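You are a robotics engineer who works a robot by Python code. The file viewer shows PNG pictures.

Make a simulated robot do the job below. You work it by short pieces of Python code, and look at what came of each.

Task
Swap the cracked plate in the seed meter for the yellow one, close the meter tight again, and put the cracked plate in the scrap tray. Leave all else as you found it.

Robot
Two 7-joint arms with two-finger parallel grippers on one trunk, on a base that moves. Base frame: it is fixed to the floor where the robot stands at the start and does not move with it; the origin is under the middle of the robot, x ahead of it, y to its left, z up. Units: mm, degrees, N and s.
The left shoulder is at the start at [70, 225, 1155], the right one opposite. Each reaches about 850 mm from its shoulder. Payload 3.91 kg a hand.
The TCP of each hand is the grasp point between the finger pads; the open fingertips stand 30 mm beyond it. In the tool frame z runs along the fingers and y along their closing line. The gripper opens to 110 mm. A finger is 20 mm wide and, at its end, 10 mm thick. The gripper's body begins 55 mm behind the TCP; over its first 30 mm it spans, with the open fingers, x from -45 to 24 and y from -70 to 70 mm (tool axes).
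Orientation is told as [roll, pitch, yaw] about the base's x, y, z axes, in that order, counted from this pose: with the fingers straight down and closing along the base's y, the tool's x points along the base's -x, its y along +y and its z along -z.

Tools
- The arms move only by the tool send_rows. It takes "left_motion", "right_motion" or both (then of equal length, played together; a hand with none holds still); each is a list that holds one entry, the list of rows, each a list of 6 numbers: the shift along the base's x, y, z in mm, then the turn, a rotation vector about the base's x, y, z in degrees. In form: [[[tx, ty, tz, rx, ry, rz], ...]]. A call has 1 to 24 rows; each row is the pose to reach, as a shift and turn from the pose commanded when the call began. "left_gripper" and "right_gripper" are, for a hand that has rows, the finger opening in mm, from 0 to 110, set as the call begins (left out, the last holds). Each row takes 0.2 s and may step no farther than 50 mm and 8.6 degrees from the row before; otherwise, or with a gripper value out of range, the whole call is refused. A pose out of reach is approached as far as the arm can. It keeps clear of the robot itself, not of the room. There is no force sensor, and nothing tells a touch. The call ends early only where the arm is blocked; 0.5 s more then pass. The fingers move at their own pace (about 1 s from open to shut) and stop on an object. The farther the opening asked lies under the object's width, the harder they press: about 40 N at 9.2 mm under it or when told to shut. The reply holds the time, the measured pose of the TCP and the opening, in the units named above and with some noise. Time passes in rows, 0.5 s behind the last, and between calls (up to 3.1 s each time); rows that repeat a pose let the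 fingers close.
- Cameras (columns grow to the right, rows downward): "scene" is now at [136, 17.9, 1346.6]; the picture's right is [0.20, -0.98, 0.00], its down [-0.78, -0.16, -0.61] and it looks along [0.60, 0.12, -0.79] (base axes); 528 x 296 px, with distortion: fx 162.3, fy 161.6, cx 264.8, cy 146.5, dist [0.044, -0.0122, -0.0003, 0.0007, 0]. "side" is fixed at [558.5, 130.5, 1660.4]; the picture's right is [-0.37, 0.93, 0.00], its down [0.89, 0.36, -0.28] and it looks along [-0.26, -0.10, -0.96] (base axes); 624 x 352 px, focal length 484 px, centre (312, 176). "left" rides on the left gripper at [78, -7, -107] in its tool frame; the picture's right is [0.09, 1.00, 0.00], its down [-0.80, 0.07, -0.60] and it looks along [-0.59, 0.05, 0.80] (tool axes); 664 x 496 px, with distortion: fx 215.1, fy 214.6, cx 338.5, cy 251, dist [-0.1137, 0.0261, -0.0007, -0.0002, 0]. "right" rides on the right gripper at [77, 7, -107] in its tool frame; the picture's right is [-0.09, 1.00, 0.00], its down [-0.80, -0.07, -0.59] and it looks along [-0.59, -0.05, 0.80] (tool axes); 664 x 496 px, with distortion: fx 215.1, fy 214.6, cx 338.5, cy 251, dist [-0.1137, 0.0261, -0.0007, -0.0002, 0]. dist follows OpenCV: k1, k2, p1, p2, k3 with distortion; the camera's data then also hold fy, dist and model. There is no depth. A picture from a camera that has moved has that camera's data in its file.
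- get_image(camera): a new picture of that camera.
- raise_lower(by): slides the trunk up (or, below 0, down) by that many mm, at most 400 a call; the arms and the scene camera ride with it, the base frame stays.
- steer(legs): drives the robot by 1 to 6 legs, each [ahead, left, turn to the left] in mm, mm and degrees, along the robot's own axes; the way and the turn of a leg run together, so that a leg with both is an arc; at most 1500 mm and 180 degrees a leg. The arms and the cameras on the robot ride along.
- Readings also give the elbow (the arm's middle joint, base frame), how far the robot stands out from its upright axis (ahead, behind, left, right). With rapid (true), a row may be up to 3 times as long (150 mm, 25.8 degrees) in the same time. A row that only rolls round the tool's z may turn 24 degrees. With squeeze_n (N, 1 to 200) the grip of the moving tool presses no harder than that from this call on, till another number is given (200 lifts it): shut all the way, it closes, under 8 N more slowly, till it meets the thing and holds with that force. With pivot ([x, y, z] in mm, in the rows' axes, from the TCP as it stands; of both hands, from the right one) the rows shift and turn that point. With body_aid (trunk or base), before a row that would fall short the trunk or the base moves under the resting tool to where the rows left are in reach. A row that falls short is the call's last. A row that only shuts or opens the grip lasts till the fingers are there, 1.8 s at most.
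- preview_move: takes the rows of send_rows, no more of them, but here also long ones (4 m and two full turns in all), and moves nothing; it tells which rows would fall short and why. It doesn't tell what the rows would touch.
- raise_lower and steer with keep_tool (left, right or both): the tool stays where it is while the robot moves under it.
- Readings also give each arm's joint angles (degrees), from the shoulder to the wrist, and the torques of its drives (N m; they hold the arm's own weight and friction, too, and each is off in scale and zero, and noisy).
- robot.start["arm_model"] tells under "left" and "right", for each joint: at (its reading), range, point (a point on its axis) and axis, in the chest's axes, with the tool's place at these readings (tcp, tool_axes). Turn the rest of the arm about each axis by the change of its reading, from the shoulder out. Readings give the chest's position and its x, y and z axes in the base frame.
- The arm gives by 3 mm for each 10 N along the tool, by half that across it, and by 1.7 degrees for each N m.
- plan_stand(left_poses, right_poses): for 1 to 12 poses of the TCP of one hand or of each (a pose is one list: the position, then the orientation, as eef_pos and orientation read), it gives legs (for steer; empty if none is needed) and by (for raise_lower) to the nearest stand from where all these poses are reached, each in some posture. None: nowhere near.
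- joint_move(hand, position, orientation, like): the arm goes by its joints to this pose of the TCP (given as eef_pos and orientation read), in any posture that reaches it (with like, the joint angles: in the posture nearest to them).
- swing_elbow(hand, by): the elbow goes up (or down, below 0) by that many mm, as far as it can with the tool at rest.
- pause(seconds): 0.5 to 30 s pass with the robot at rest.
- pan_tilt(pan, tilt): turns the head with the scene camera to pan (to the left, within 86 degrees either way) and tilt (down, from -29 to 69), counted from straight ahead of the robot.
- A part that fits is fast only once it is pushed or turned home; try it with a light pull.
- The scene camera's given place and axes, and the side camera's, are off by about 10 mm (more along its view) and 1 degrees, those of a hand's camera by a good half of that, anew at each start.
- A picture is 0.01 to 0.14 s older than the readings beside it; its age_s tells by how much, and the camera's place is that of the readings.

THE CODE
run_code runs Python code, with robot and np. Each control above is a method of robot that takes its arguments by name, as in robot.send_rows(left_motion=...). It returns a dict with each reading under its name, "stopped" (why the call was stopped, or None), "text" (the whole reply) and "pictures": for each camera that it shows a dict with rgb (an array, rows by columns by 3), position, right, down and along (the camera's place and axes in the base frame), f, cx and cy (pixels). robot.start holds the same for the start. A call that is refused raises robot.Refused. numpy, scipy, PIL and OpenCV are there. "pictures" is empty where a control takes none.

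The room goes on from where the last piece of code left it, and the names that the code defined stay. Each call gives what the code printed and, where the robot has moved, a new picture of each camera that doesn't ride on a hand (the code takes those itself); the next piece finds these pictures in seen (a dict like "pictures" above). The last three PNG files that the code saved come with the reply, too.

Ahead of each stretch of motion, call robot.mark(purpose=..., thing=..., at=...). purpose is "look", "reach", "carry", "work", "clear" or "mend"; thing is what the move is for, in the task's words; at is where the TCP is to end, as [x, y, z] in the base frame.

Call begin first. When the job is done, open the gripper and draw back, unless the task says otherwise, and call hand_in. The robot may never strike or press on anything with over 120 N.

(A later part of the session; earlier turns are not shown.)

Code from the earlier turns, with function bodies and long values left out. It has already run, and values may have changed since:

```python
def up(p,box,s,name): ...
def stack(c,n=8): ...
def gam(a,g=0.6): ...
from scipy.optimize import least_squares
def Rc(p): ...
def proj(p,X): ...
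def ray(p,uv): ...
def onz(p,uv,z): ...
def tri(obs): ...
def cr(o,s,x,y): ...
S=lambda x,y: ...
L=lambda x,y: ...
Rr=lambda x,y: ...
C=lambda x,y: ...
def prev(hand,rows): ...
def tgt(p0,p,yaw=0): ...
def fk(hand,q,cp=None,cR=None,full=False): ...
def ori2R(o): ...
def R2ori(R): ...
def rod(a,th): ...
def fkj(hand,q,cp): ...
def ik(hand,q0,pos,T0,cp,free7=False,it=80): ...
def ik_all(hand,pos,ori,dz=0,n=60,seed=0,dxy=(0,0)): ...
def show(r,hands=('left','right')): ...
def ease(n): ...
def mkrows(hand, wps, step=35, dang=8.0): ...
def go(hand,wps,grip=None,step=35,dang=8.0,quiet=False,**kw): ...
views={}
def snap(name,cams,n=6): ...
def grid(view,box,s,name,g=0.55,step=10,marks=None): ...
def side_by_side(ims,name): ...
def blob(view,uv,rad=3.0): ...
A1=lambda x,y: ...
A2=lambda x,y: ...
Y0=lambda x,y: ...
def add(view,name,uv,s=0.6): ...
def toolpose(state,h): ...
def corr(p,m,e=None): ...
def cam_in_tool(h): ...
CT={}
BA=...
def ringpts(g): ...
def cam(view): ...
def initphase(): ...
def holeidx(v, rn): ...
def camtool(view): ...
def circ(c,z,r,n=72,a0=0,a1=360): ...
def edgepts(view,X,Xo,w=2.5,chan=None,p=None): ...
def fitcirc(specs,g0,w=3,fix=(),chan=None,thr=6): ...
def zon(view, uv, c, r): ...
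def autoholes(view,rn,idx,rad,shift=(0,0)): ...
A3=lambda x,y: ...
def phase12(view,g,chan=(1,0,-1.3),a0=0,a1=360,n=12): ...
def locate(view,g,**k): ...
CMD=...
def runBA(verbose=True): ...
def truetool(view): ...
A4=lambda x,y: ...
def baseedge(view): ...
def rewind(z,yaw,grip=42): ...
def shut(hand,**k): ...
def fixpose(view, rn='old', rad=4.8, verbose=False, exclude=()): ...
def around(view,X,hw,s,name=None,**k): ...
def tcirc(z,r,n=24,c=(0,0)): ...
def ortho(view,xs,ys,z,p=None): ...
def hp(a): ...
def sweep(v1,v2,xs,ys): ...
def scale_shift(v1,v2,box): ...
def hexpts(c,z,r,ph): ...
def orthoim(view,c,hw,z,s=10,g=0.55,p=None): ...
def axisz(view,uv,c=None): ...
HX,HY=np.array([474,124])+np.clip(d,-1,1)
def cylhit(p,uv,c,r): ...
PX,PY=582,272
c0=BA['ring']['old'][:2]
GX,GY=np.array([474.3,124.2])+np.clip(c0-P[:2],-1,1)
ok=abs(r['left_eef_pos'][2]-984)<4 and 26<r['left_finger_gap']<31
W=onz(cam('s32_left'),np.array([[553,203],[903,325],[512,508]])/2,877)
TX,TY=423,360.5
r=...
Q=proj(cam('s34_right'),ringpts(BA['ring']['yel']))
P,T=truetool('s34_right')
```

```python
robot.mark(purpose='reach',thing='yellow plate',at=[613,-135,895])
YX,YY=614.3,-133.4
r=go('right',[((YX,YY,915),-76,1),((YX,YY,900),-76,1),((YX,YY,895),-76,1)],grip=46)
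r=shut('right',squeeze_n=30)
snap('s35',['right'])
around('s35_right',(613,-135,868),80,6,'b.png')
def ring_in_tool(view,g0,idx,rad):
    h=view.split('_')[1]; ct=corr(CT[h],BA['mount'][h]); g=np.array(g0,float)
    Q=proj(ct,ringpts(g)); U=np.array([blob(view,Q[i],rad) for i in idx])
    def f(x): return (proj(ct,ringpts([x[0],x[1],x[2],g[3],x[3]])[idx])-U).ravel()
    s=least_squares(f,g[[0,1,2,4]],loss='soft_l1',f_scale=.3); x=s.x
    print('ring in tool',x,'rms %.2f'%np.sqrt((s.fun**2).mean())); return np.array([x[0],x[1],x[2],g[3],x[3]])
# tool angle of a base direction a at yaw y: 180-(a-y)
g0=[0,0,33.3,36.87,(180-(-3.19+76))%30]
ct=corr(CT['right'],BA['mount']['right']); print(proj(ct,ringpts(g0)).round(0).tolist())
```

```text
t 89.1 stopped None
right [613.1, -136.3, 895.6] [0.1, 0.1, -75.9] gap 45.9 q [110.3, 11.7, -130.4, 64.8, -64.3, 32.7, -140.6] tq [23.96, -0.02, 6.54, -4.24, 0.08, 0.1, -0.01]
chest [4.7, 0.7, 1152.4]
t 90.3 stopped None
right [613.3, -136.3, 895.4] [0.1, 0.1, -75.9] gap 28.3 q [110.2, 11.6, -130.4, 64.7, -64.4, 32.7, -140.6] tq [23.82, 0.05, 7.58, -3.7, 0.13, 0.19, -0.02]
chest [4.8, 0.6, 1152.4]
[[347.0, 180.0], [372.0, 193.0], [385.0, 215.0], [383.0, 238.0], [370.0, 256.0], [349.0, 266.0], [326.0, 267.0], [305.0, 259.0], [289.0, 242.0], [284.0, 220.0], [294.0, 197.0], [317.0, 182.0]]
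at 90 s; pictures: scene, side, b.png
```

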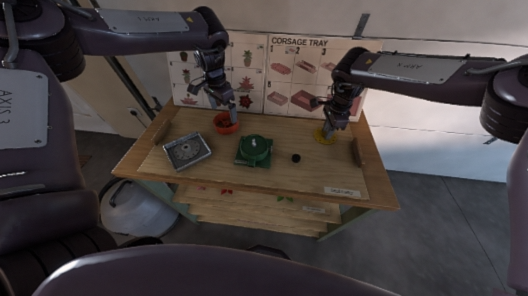

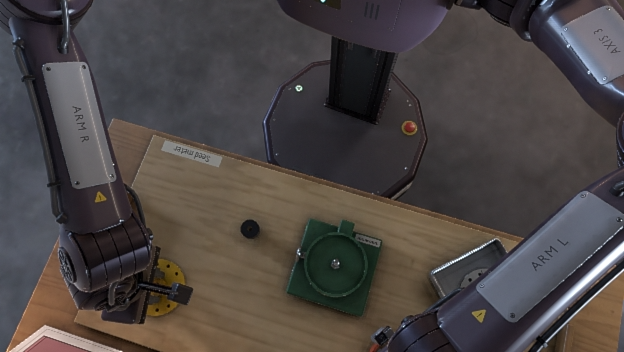

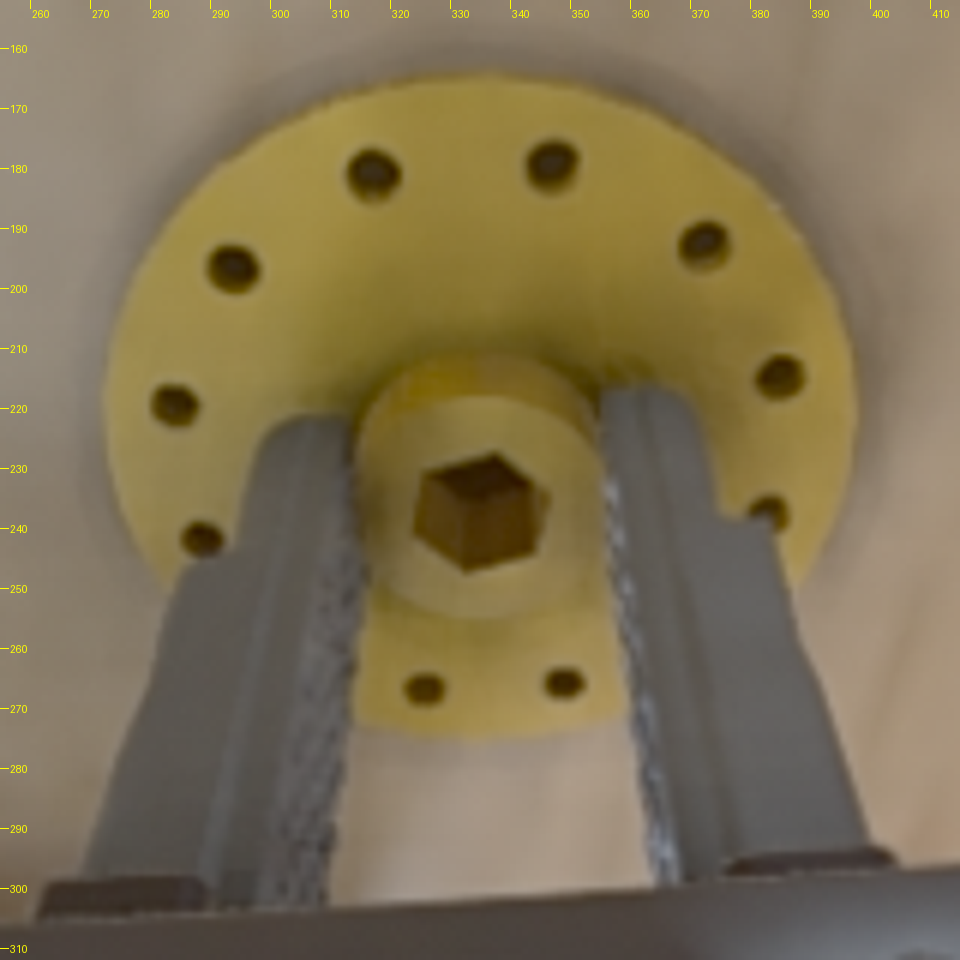

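```python
gy=ring_in_tool('s35_right',g0,[0,1,2,5,6,9,10,11],5.2)
robot.mark(purpose='carry',thing='yellow plate',at=[474,124,935])
IY=-38.4
r=go('right',[((YX,YY,905),-76,1),((608,-124,930),-75,1),((594,-101,957),-72,1),((575,-66,979),-67,1),((554,-25,993),-61,1),((533,17,999),-55,1),((513,57,1000),-49,1),((495,92,998),-44,1),((482,115,992),-40,1),((476.2,126,984),IY,1),((476.2,126,980),IY,1)])
r=robot.pause(seconds=0.5) if False else r
snap('s36',['right','left','scene'])
CMD['s36_right']=((476.2,126,980),IY)
around('s36_right',(474,124,935),100,5,'a.png')
up(gam(views['s36_left']['rgb'],0.7),(0,60,260,320),4,'b.png')
```

```text
ring in tool [ 0.28 -0.01 33.48 17.27] rms 0.09
t 92.9 stopped None
right [474.1, 123.7, 981.1] [0.2, 0.2, -38.4] gap 28.3 q [123.5, -14.7, -117.5, 71.7, -64.5, 41.5, -143.5] tq [19.45, 4.35, 6.94, -5.27, 0.09, 0.06, -0.03]
chest [5.4, 1.4, 1154.7]
at 93 s; pictures: scene, side, a.png, b.png
```

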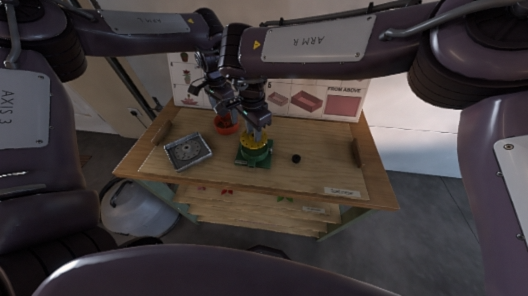

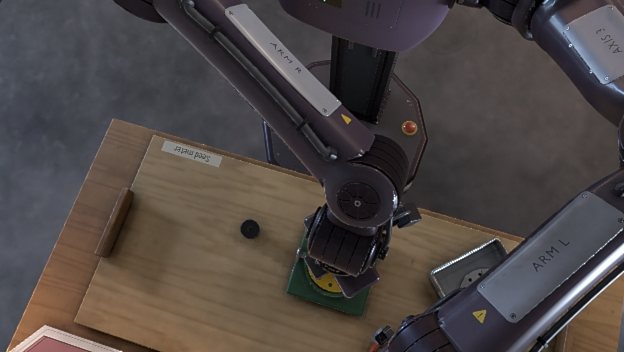

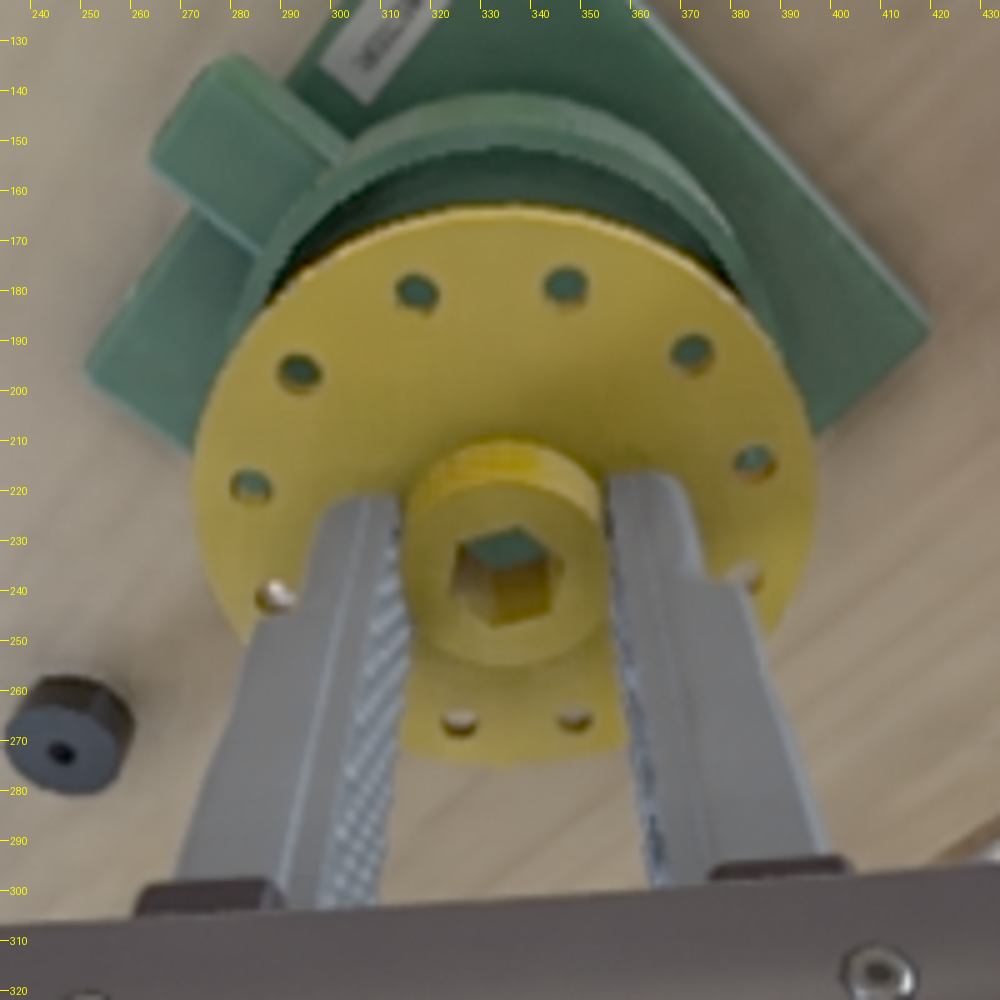

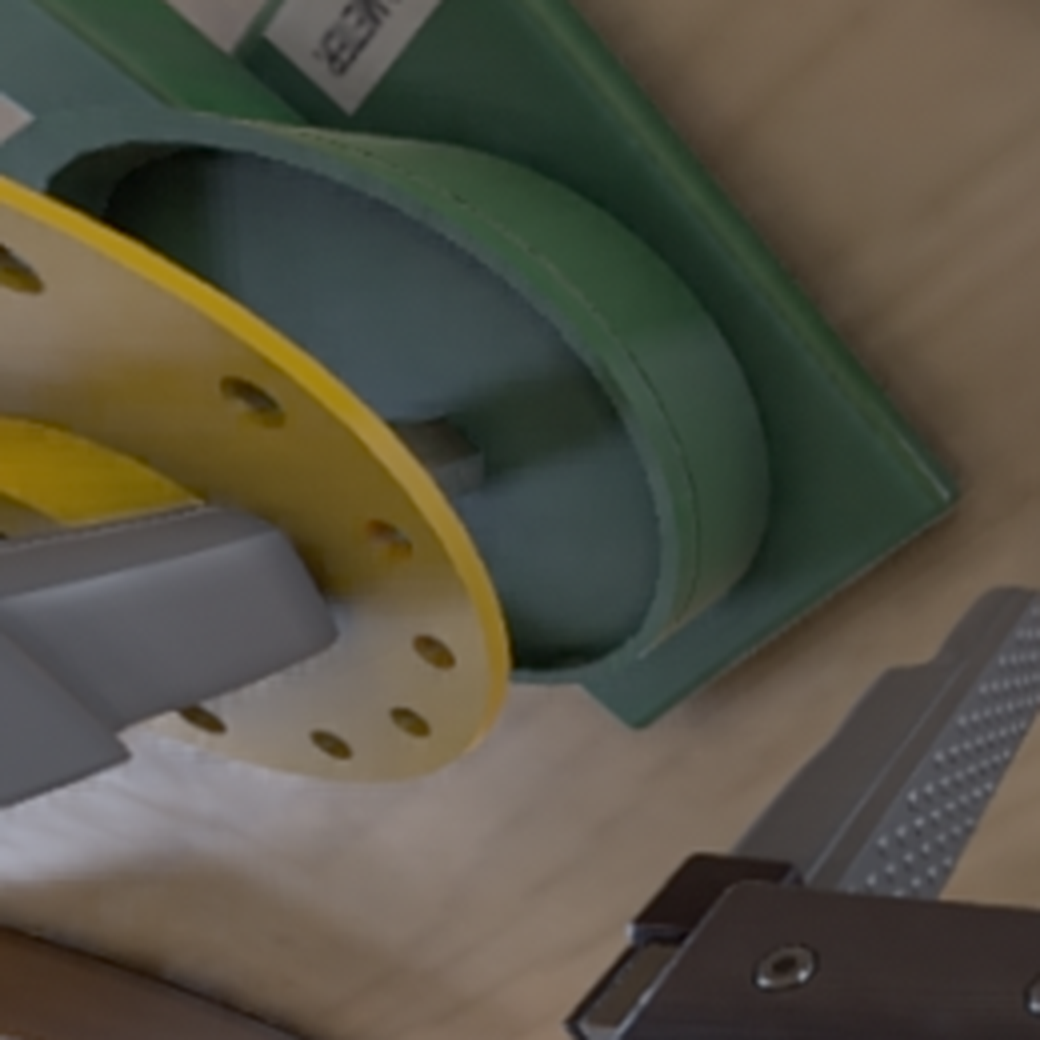

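```python
r=go('right',[((476.2,126.2,970),IY,1),((476.2,126.2,959),IY,1),((476.2,126.2,951),IY,1),((476.2,126.2,950),IY,1)])
snap('s37',['right','left'])
CMD['s37_right']=((476.2,126.2,950),IY)
hr=fitcirc([('s28_left',0,360),('s29_left',0,360)],[c0[0],c0[1],905.5,45],w=3,fix=(0,1),chan=(0,1,0),thr=3)
print([cylhit(cam('s29_left'),uv,c0,45)[i] for uv,i in (((341,149),0),((340,252),1))])
around('s37_right',(474,124,915),90,5.5,'a.png',marks=proj(cam('s37_right'),np.vstack([circ(c0,hr[2],hr[3]),circ(c0,935.3,3.3,12)])))
M3=np.vstack([circ(c0,hr[2],hr[3]),circ(c0,935.3,3.3,12)])
grid('s37_left',(0,60,220,280),4.5,'b.png',marks=proj(cam('s37_left'),M3))
```

```text
t 94.1 stopped None
right [473.6, 125.2, 951.8] [0.2, 0.2, -38.4] gap 28.3 q [120.3, -15.1, -118.7, 72.2, -62.5, 38.4, -142.3] tq [20.03, 4.85, 7.28, -4.78, 0.0, -0.07, -0.01]
chest [5.3, 1.7, 1154.7]
circle [474.34 124.19 903.8   46.47] med res 0.11 77
[array([433.36, 142.78, 898.11]), array([515.26, 105.46, 905.78])]
at 94 s; pictures: scene, side, a.png, b.png
```

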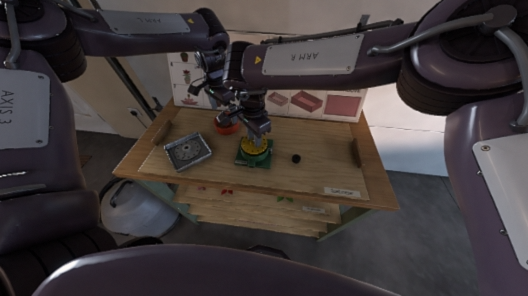

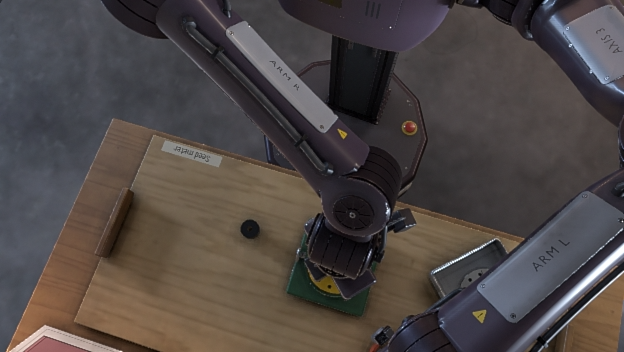

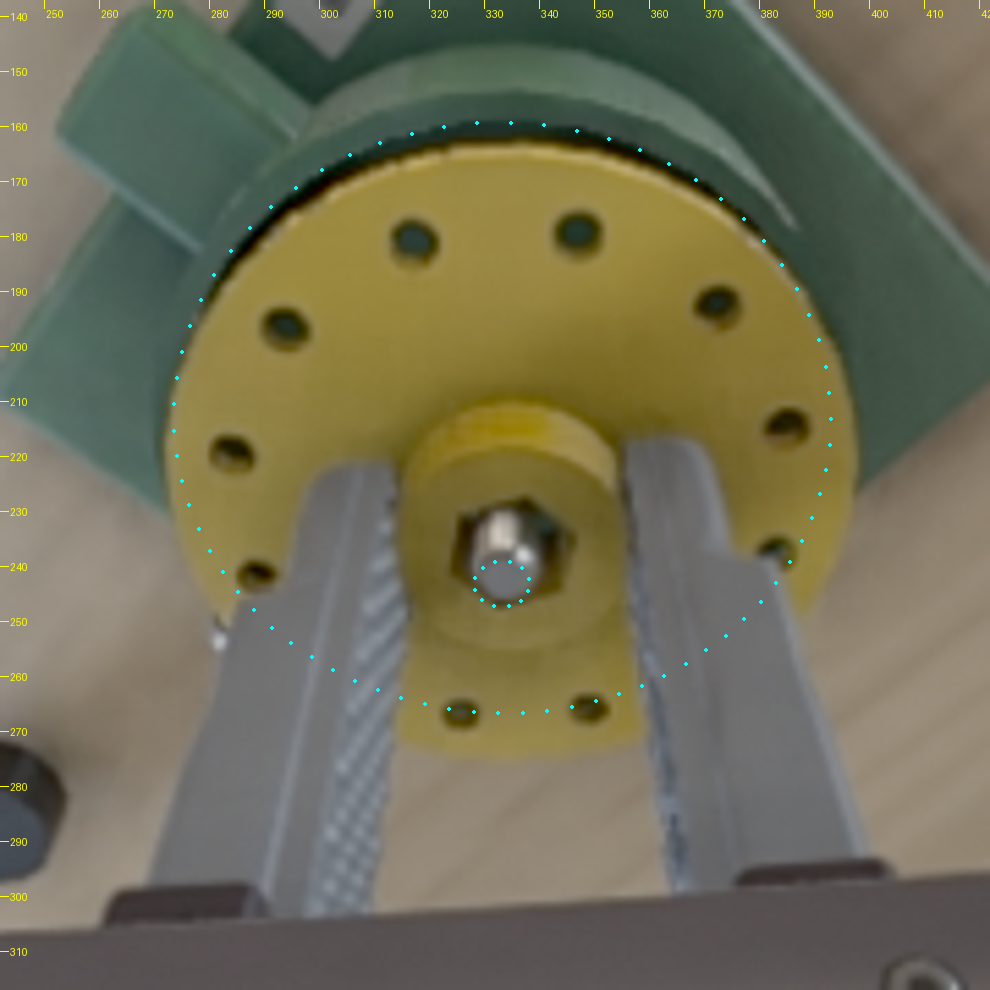

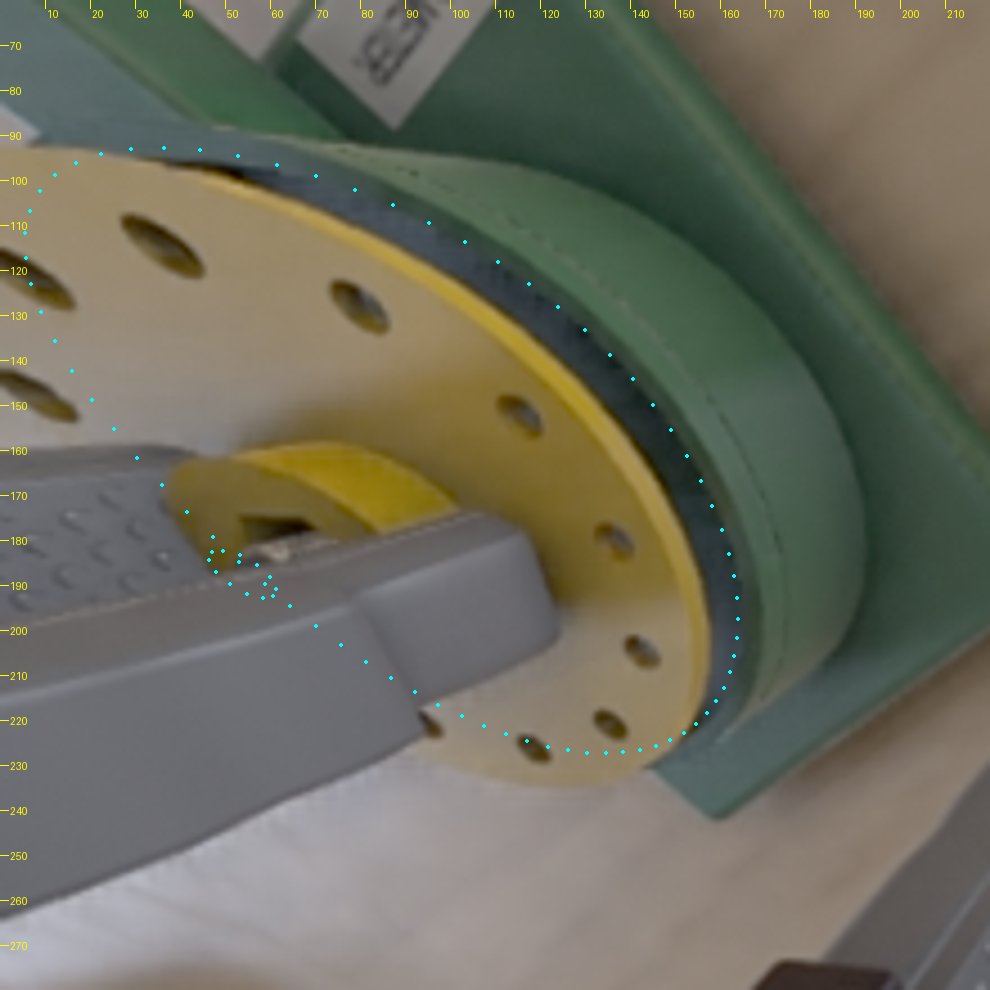

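```python
ct=corr(CT['right'],BA['mount']['right'])
sx=onz(ct,(333.3,242.8),15.2)[0]; print('stud in tool',sx)
P,T=toolpose(views['s37_state'],'right'); P2,_=camtool('s37_right')
d=(T@(sx-[0.28,0,15.2]))[:2]; print(d, c0-(P+T@[0.28,0,33])[:2], c0-(P2+T@[0.28,0,33])[:2])
d=0.5*d+0.25*(c0-(P+T@[0.28,0,33])[:2])+0.25*(c0-(P2+T@[0.28,0,33])[:2])
IX_,IY_=np.array([476.2,126.2])+0.8*d; print(IX_,IY_)
r=go('right',[((IX_,IY_,947),IY,1),((IX_,IY_,944),IY,1),((IX_,IY_,941),IY,1),((IX_,IY_,939),IY,1)])
snap('s38',['right','left'])
print(camtool('s38_right')[0])
side_by_side([around('s38_right',(474,124,915),80,4.5,None),grid('s38_left',(0,70,200,260),3.8,None)],'a.png')
```

```text
stud in tool [ 0.24 -1.14 15.2 ]
[-0.68 -0.92] [ 0.98 -1.35] [-0.23 -1.45]
476.0793760543166 125.27387606961226
t 95.2 stopped None
right [475.0, 123.5, 940.0] [0.2, 0.2, -38.4] gap 28.3 q [119.1, -15.0, -119.2, 72.5, -61.8, 37.2, -141.9] tq [19.27, 3.48, 6.83, -4.97, 0.04, 0.03, -0.01]
chest [5.4, 1.7, 1154.7]
[475.17 124.73 939.19]
at 95 s; pictures: scene, side, a.png
```

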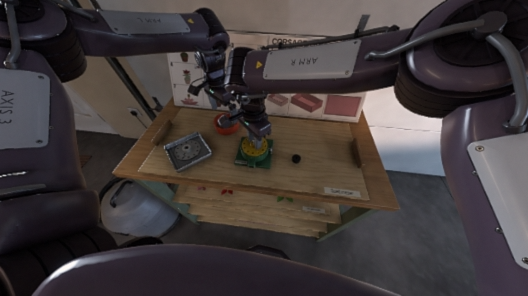

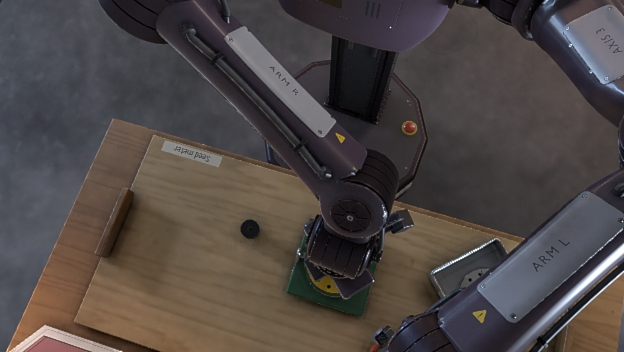

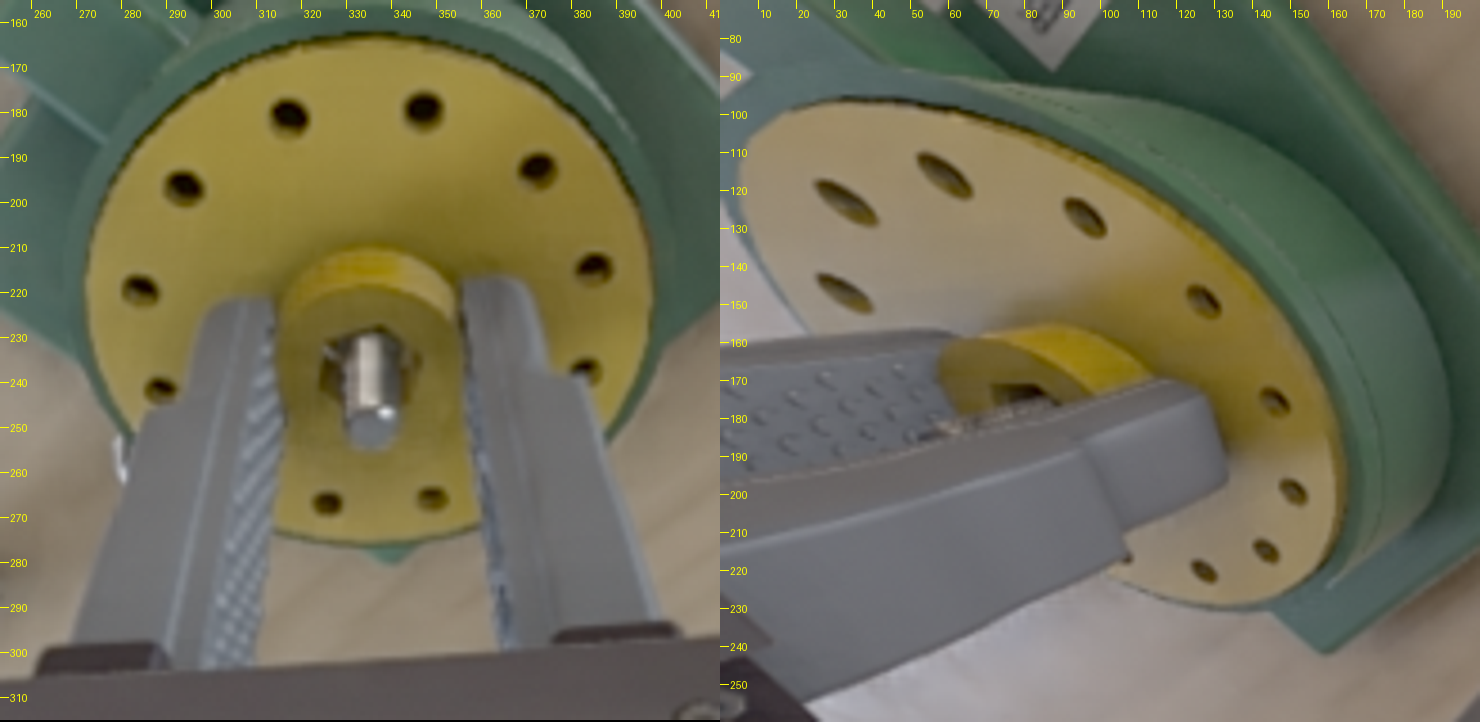

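```python
r=go('right',[((IX_,IY_,936),IY,1),((IX_,IY_,934),IY,1),((IX_,IY_,932.5),IY,1)])
snap('s39',['right','left'])
print(camtool('s39_right')[0])
def fitring(view,g0,idx,rad):
    g=np.array(g0,float); p=cam(view); Q=proj(p,ringpts(g)); U=np.array([blob(view,Q[i],rad) for i in idx])
    def f(x): return (proj(p,ringpts([x[0],x[1],x[2],g[3],x[3]])[idx])-U).ravel()
    s=least_squares(f,g[[0,1,2,4]],loss='soft_l1',f_scale=.3); print(view,'ring',s.x,'rms %.2f'%np.sqrt((s.fun**2).mean())); return s.x
side_by_side([grid('s28_left',(0,70,200,260),3.6,None),grid('s39_left',(0,70,200,260),3.6,None,marks=proj(cam('s39_left'),ringpts(BA['ring']['old'])))],'a.png')
around('s39_right',(474,124,915),80,6,'b.png',marks=proj(cam('s39_right'),ringpts(BA['ring']['old'])))
```

```text
t 96.0 stopped None
right [473.8, 123.2, 935.5] [0.2, 0.2, -38.4] gap 28.3 q [118.5, -15.2, -119.6, 72.2, -61.5, 36.9, -141.8] tq [15.92, 2.95, 4.8, -3.6, 0.21, -0.29, -0.03]
chest [4.5, 1.4, 1154.9]
[475.44 123.11 936.13]
at 96 s; pictures: scene, side, a.png, b.png
```

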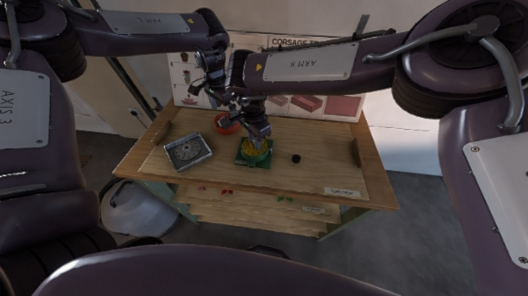

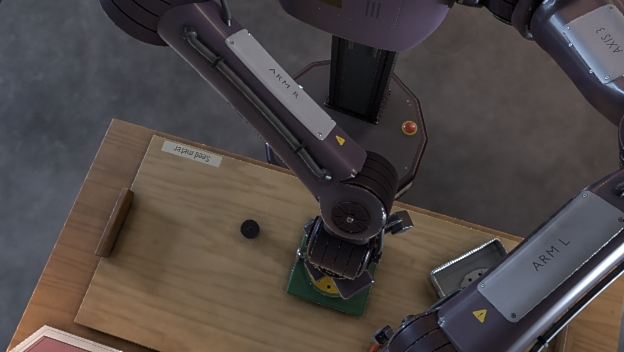

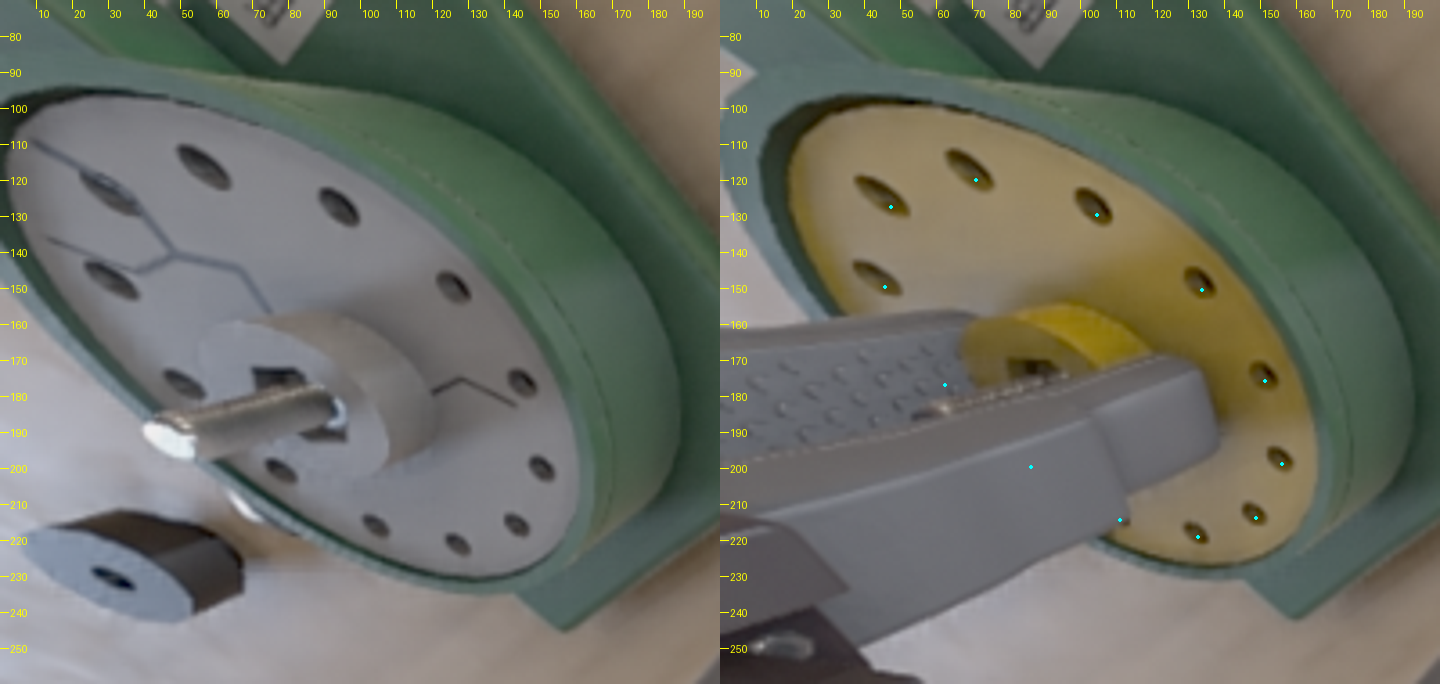

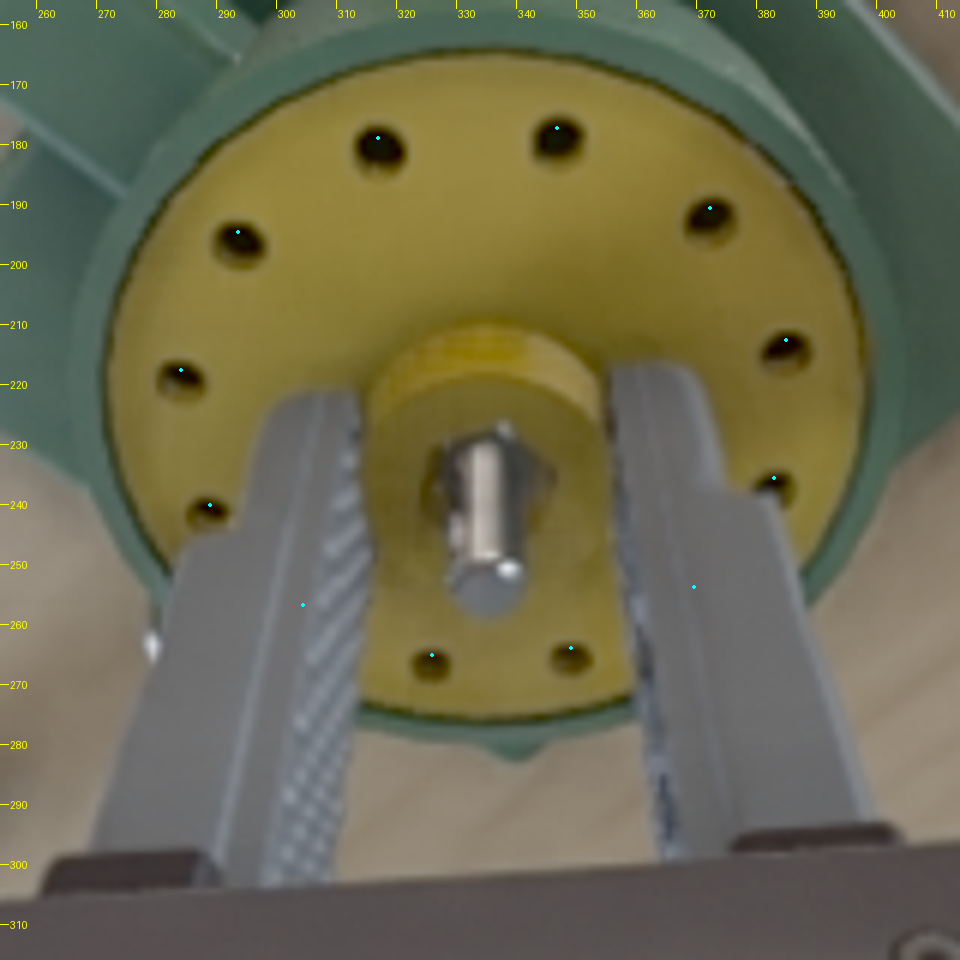

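```python
robot.mark(purpose='clear',thing='yellow plate',at=[470,-100,960])
r=go('right',[((IX_,IY_,935.5),IY,3),((IX_,IY_,952),IY,1),((IX_,122,976),IY,1),((475,98,988),-37,1),((474,58,990),-36,1),((473,14,986),-34,1),((472,-30,978),-32,1),((472,-70,968),-31,1),((472,-94,962),-30,1)],grip=52)
snap('s40',['right','left','side'])
CMD['s40_right']=((472,-94,962),-30)
fitring('s40_side',BA['ring']['old'],list(range(12)),2.4); fitring('s27_side',BA['ring']['old'],[0,1,2,3,4,5,7,8,9,10,11],2.4)
side_by_side([around('s40_side',(474,124,910),42,8,None),grid('s40_left',(0,70,200,260),3.6,None)],'a.png')
# hopper against the left hand
ctl=corr(CT['left'],BA['mount']['left'])
u=blob('s40_left',(339.7,200),5.5); print(u,onz(cam('s40_left'),u,859.5+15))
robot.mark(purpose='reach',thing='hopper (cover) of the seed meter',at=[582,272,901])
r=go('left',[((PX,PY,930),-30,1),((PX,PY,910),-30,1),((PX,PY,901),-30,1)])
r=shut('left',squeeze_n=20)
snap('s41',['left'])
side_by_side([grid('s27_left',(245,135,435,305),3.8,None),grid('s41_left',(245,135,435,305),3.8,None)],'b.png')
```

```text
t 98.8 stopped None
right [470.1, -95.1, 963.9] [0.0, 0.1, -30.1] gap 52.2 q [130.2, 21.4, -127.0, 105.3, -60.4, 30.3, -160.2] tq [18.33, 0.12, 8.72, -4.09, -0.04, 0.17, 0.04]
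chest [5.8, 1.3, 1155.8]
s40_side ring [474.85 123.83 904.13   4.36] rms 0.06
s27_side ring [474.54 124.27 903.78   4.59] rms 0.08
[339.98 200.13] [[582.56 272.56 874.5 ]]
t 99.8 stopped None
left [583.1, 271.6, 901.1] [0.1, 0.0, -30.1] gap 109.8 q [113.3, 32.8, -129.4, 75.9, -68.8, 24.7, 101.0] tq [18.88, -1.91, 7.04, -3.42, -0.09, 0.04, -0.06]
chest [5.8, 0.9, 1155.8]
t 101.1 stopped None
left [583.2, 271.6, 901.0] [0.0, 0.1, -30.1] gap 97.7 q [113.2, 32.7, -129.4, 75.7, -68.9, 24.9, 100.8] tq [19.01, -1.23, 6.95, -3.18, -0.23, 0.17, -0.08]
chest [5.9, 0.9, 1155.8]
at 101 s; pictures: scene, side, a.png, b.png
```

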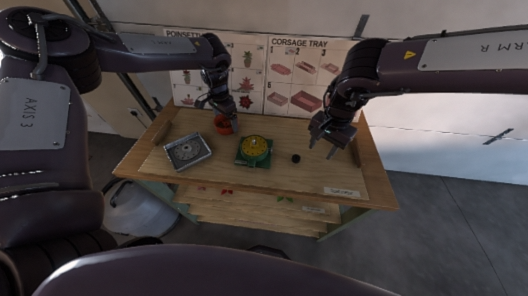

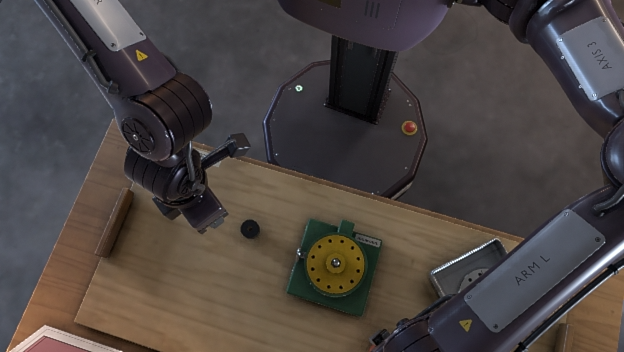

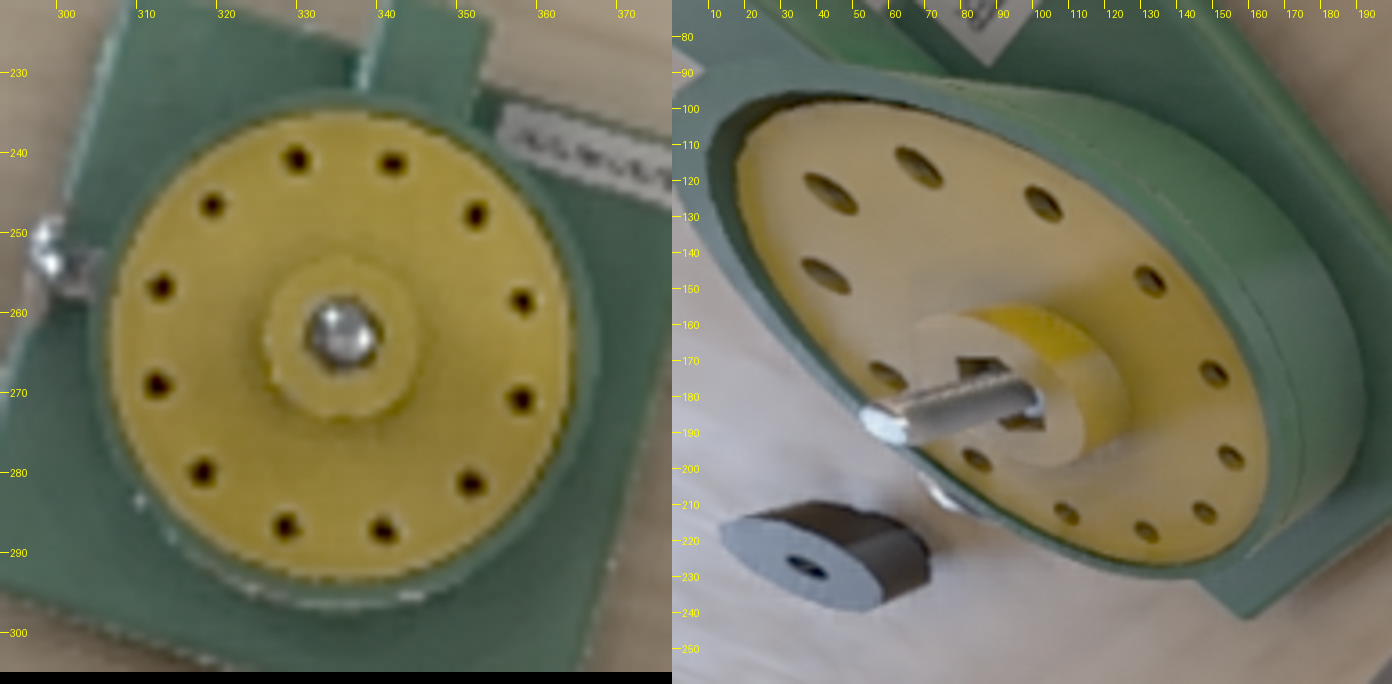

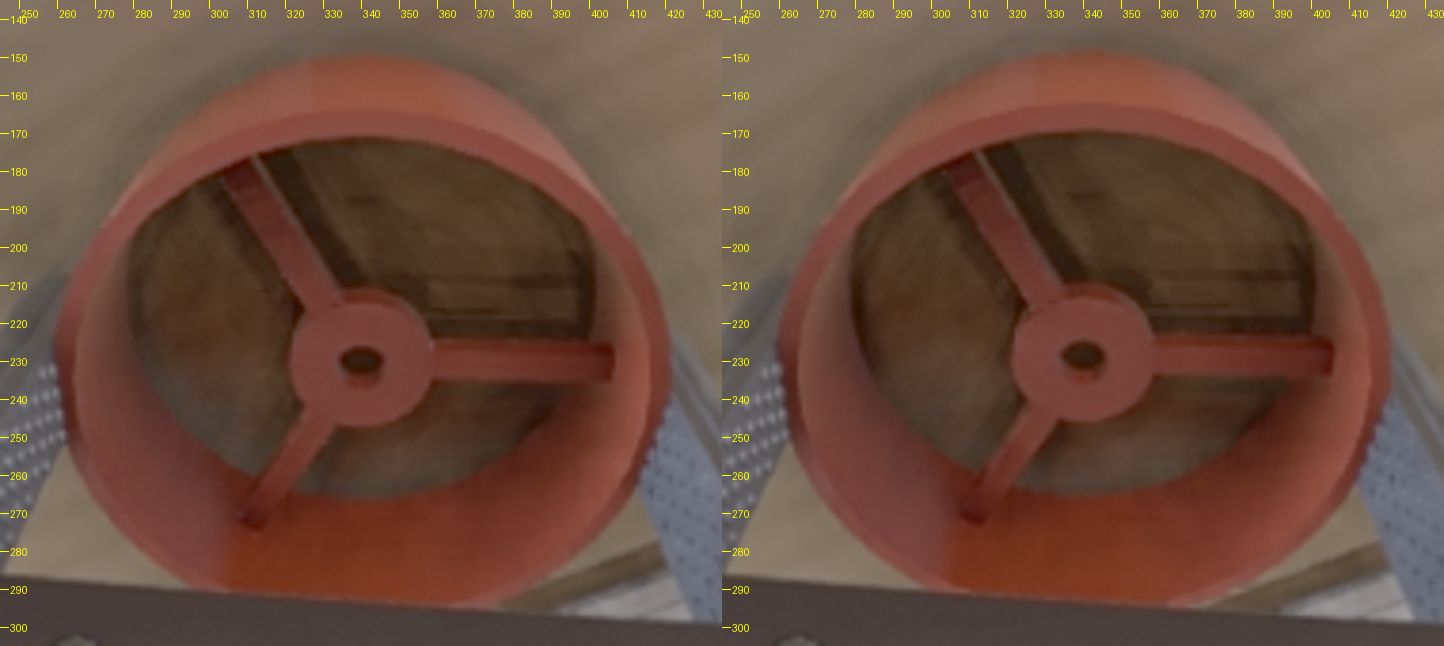

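```python
robot.mark(purpose='carry',thing='hopper (cover) of the seed meter',at=[474,124,946])
HX2,HY2=HX+0.6,HY-0.5
r=go('left',[((PX,PY,915),-30,1),((578,266,945),-30,1),((566,250,975),-30,1),((544,220,993),-30,1),((518,184,998),-30,1),((494,151,997),-30,1),((479,130,992),-30,1),((HX2,HY2,982),-30,1),((HX2,HY2,973),-30,1),((HX2,HY2,971),-30,1)])
snap('s42',['left','right'])
CMD['s42_left']=((HX2,HY2,971),-30)
print(HX2,HY2,camtool('s42_left')[0])
around('s42_left',(474,124,935),85,5.5,'a.png',marks=proj(cam('s42_left'),ringpts(BA['ring']['old'])))
around('s42_right',(474,124,925),80,6,'b.png')
```

```text
t 103.9 stopped None
left [474.2, 124.2, 971.2] [0.0, 0.1, -30.1] gap 97.6 q [123.9, 28.7, -118.3, 103.7, -72.5, 25.8, 131.5] tq [16.13, 0.26, 7.35, -3.16, -0.14, 0.04, -0.09]
chest [5.1, 0.7, 1154.4]
475.2004003173574 123.98479364316022 [474.06 125.09 971.64]
at 104 s; pictures: scene, side, a.png, b.png
```

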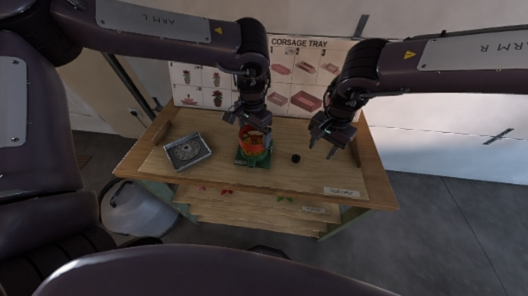

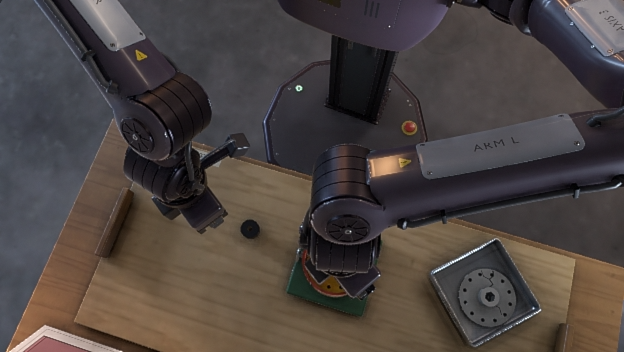

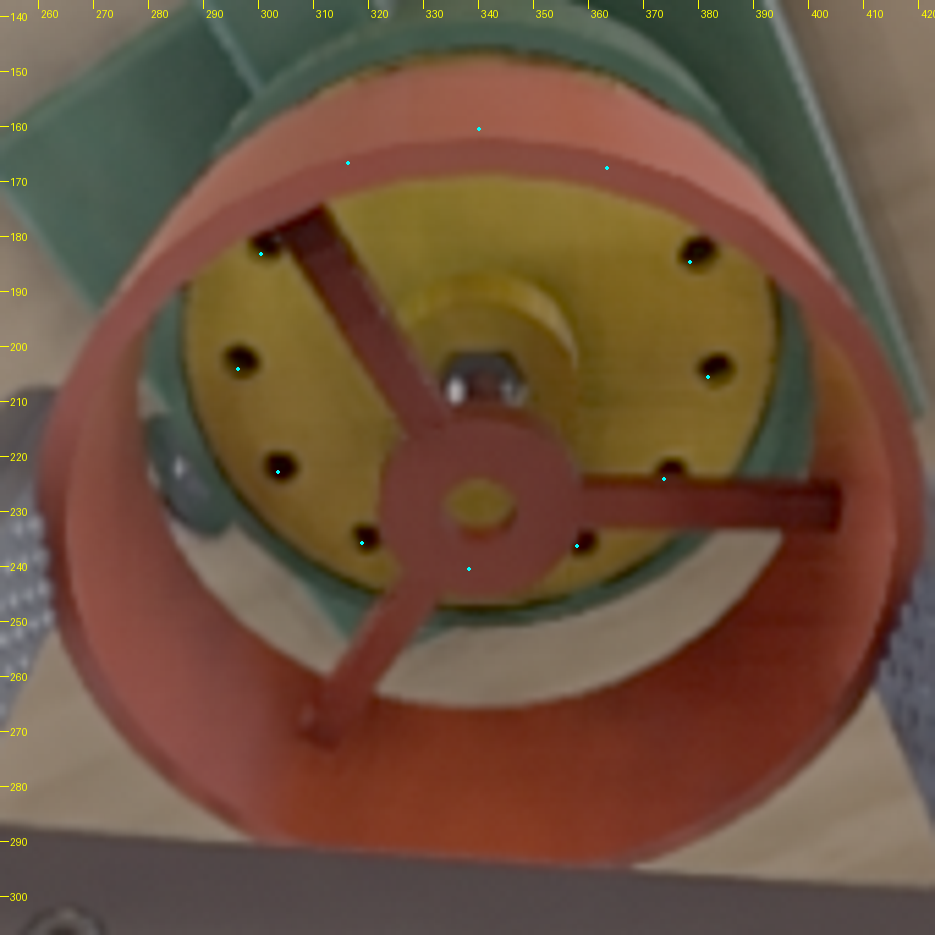

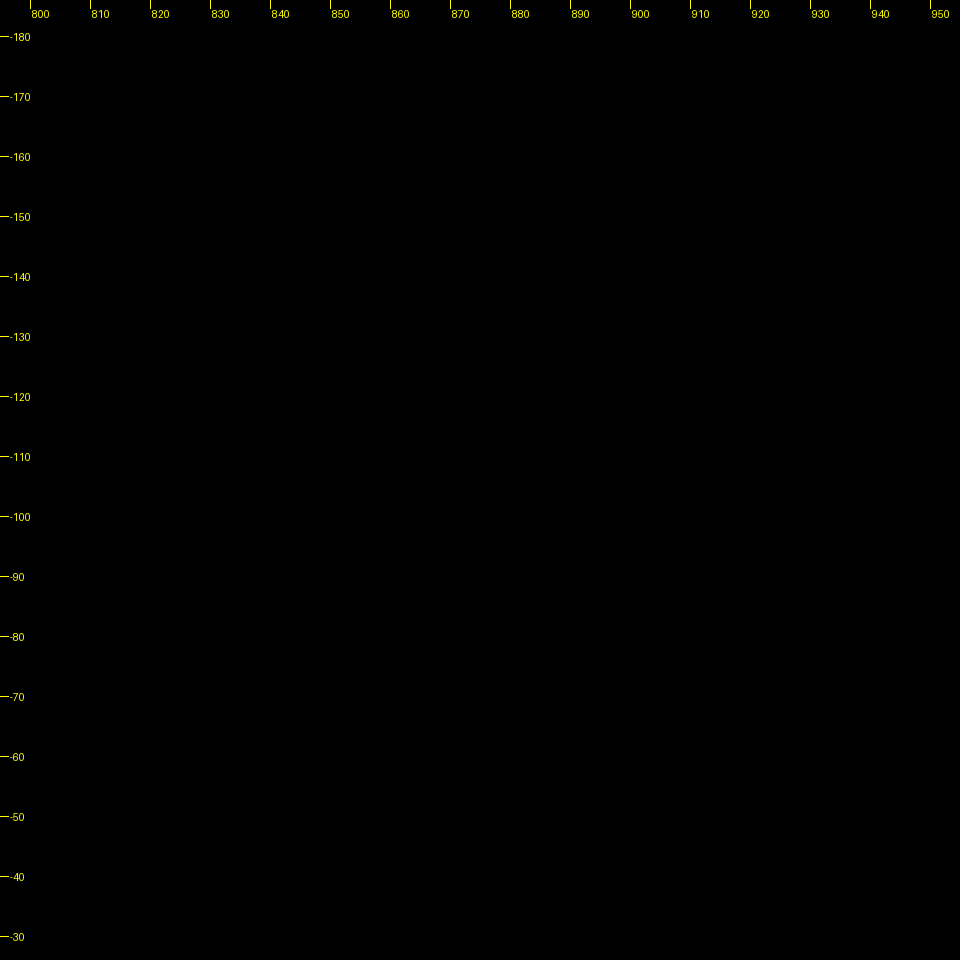

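```python
p=cam('s42_left'); Q=proj(p,ringpts(BA['ring']['old'])); print(Q.round(0).tolist())
U=np.array([blob('s42_left',u,4.2) for u in [(296.7,202.5),(303.8,222),(383.3,204),(380,182.7)]])
idx=[int(np.argmin(np.linalg.norm(Q-u,axis=1))) for u in U]
# same holes, same estimator, in s29 (old plate, hand 3 mm lower)
def posefit(view,U,idx,g):
    def f(x):
        BA['ve'][view]=np.r_[x,0,0,0]; return np.r_[(proj(cam(view),ringpts(g)[idx])-U).ravel()/.15,x/np.array([2,2,.6])]
    s=least_squares(f,np.zeros(3)); f(s.x); return truetool(view)
gnew=BA['ring']['old']+[0.2,-0.35,0,0,-0.2]
P,T=posefit('s42_left',U,idx,gnew); print(P,R2ori(T))
def hubfit(view,z):
    ctl=corr(CT['left'],BA['mount']['left']); g=np.array([0.5,0,z,13.2])
    U,s=edgepts(view,circ(g,z,13.2,60,70,290),circ(g,z,14.2,60,70,290),2.5,(-1,2,0),p=ctl); X=onz(ctl,U[s>8],z)[:,:2]
    s=least_squares(lambda x:np.linalg.norm(X-x[:2],axis=1)-x[2],[0,0,13.2],loss='cauchy',f_scale=.2); print(view,'hub',s.x,len(X)); return s.x
h42=hubfit('s42_left',25.5); h26=hubfit('s26_left',25.5); h41=hubfit('s41_left',25.5); h27=hubfit('s27_left',25.5)
print('hole',P+T@[h42[0],h42[1],28],'axis',c0)
print('stud seen earlier',axisz('s24_left',(340.5,215.2)))
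```

```text
[[358.0, 236.0], [374.0, 224.0], [382.0, 205.0], [379.0, 185.0], [363.0, 167.0], [340.0, 160.0], [316.0, 167.0], [300.0, 183.0], [296.0, 204.0], [304.0, 223.0], [319.0, 236.0], [338.0, 240.0]]
[475.52 123.23 970.47] [  0.02   0.12 -30.14]
s42_left hub [-0.39  0.05 12.85] 41
s26_left hub [-1.65  0.04 12.78] 47
s41_left hub [-0.37  0.05 14.37] 24
s27_left hub [-0.69 -0.95 13.33] 17
hole [475.84 123.12 942.46] axis [474.34 124.19]
stud seen earlier [474.15 123.74 934.96]
at 104 s; pictures: none, as the robot has not moved
```

```python
ctl=corr(CT['left'],BA['mount']['left'])
def axis_in_tool(view,uvs,ztool,rad=4.5,ph0=None):
    U=np.array([blob(view,u,rad) for u in uvs]); 
    X=onz(ctl,U,ztool)[:,:2]; th=np.degrees(np.arctan2(X[:,1],X[:,0])); ph=np.degrees(np.angle(np.mean(np.exp(12j*np.radians(th)))))/12
    idx=(np.round((th-ph)/30).astype(int))%12
    s=least_squares(lambda x:np.r_[(proj(ctl,ringpts([x[0],x[1],x[2],36.87,x[3]])[idx])-U).ravel()/.2,(x[2]-ztool)/.7],[0,0,ztool,ph]); print(view,'ring in tool',s.x,'rms %.2f'%(.2*np.sqrt((s.fun**2).mean()))); return s.x
a25=axis_in_tool('s25_left',[(295.5,194),(291.5,216.5),(385,194.3),(388.3,217),(339.3,255.5),(361.3,251.3)],44.2)
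a42=axis_in_tool('s42_left',[(296.7,202.5),(303.8,222),(383.3,204),(380,182.7)],69)
def hopperfit(view):
    g=np.array([0.3,0,4.5]); 
    specs=[(0,44.7,-50,50,None),(0,49.3,65,110,None),(0,49.3,250,295,None),(36,44.7,125,235,None)]
    for w in (2.5,1.5):
        E=[]
        for dz,r_,a0,a1,ch in specs:
            U,s=edgepts(view,circ(g,g[2]+dz,r_,30,a0,a1),circ(g,g[2]+dz,r_+1,30,a0,a1),w,ch,p=ctl); E.append((dz,r_,U[s>8]))
        s=least_squares(lambda x:np.concatenate([np.linalg.norm(onz(ctl,U,x[2]+dz)[:,:2]-x[:2],axis=1)-r_ for dz,r_,U in E]),g,loss='cauchy',f_scale=.3); g=s.x
    print(view,'hopper in tool',g,'med %.2f'%np.median(np.abs(s.fun))); return g
for v in ('s25_left','s26_left','s27_left','s41_left','s42_left'): hopperfit(v)
H0=np.vstack([circ((0.3,0),25.5,13.2,24),circ((0.3,0),25.5,4.6,12)])
side_by_side([grid(v,(315,205,365,255),9.5,None,marks=proj(ctl,H0)) for v in ('s25_left','s26_left','s42_left')],'a.png')
```

```text
s25_left ring in tool [ 0.06 -0.09 44.4  -4.93] rms 0.32
s42_left ring in tool [ 1.07 -0.05 68.23 -4.78] rms 0.14
s25_left hopper in tool [ 0.83 -0.08  5.49] med 0.19
s26_left hopper in tool [ 1.   -0.1   5.51] med 0.17
s27_left hopper in tool [ 0.83 -0.13  5.39] med 0.21
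s41_left hopper in tool [-2.28  0.02  7.38] med 0.20
s42_left hopper in tool [-1.01 -0.17  5.42] med 0.23
at 104 s; pictures: a.png
```

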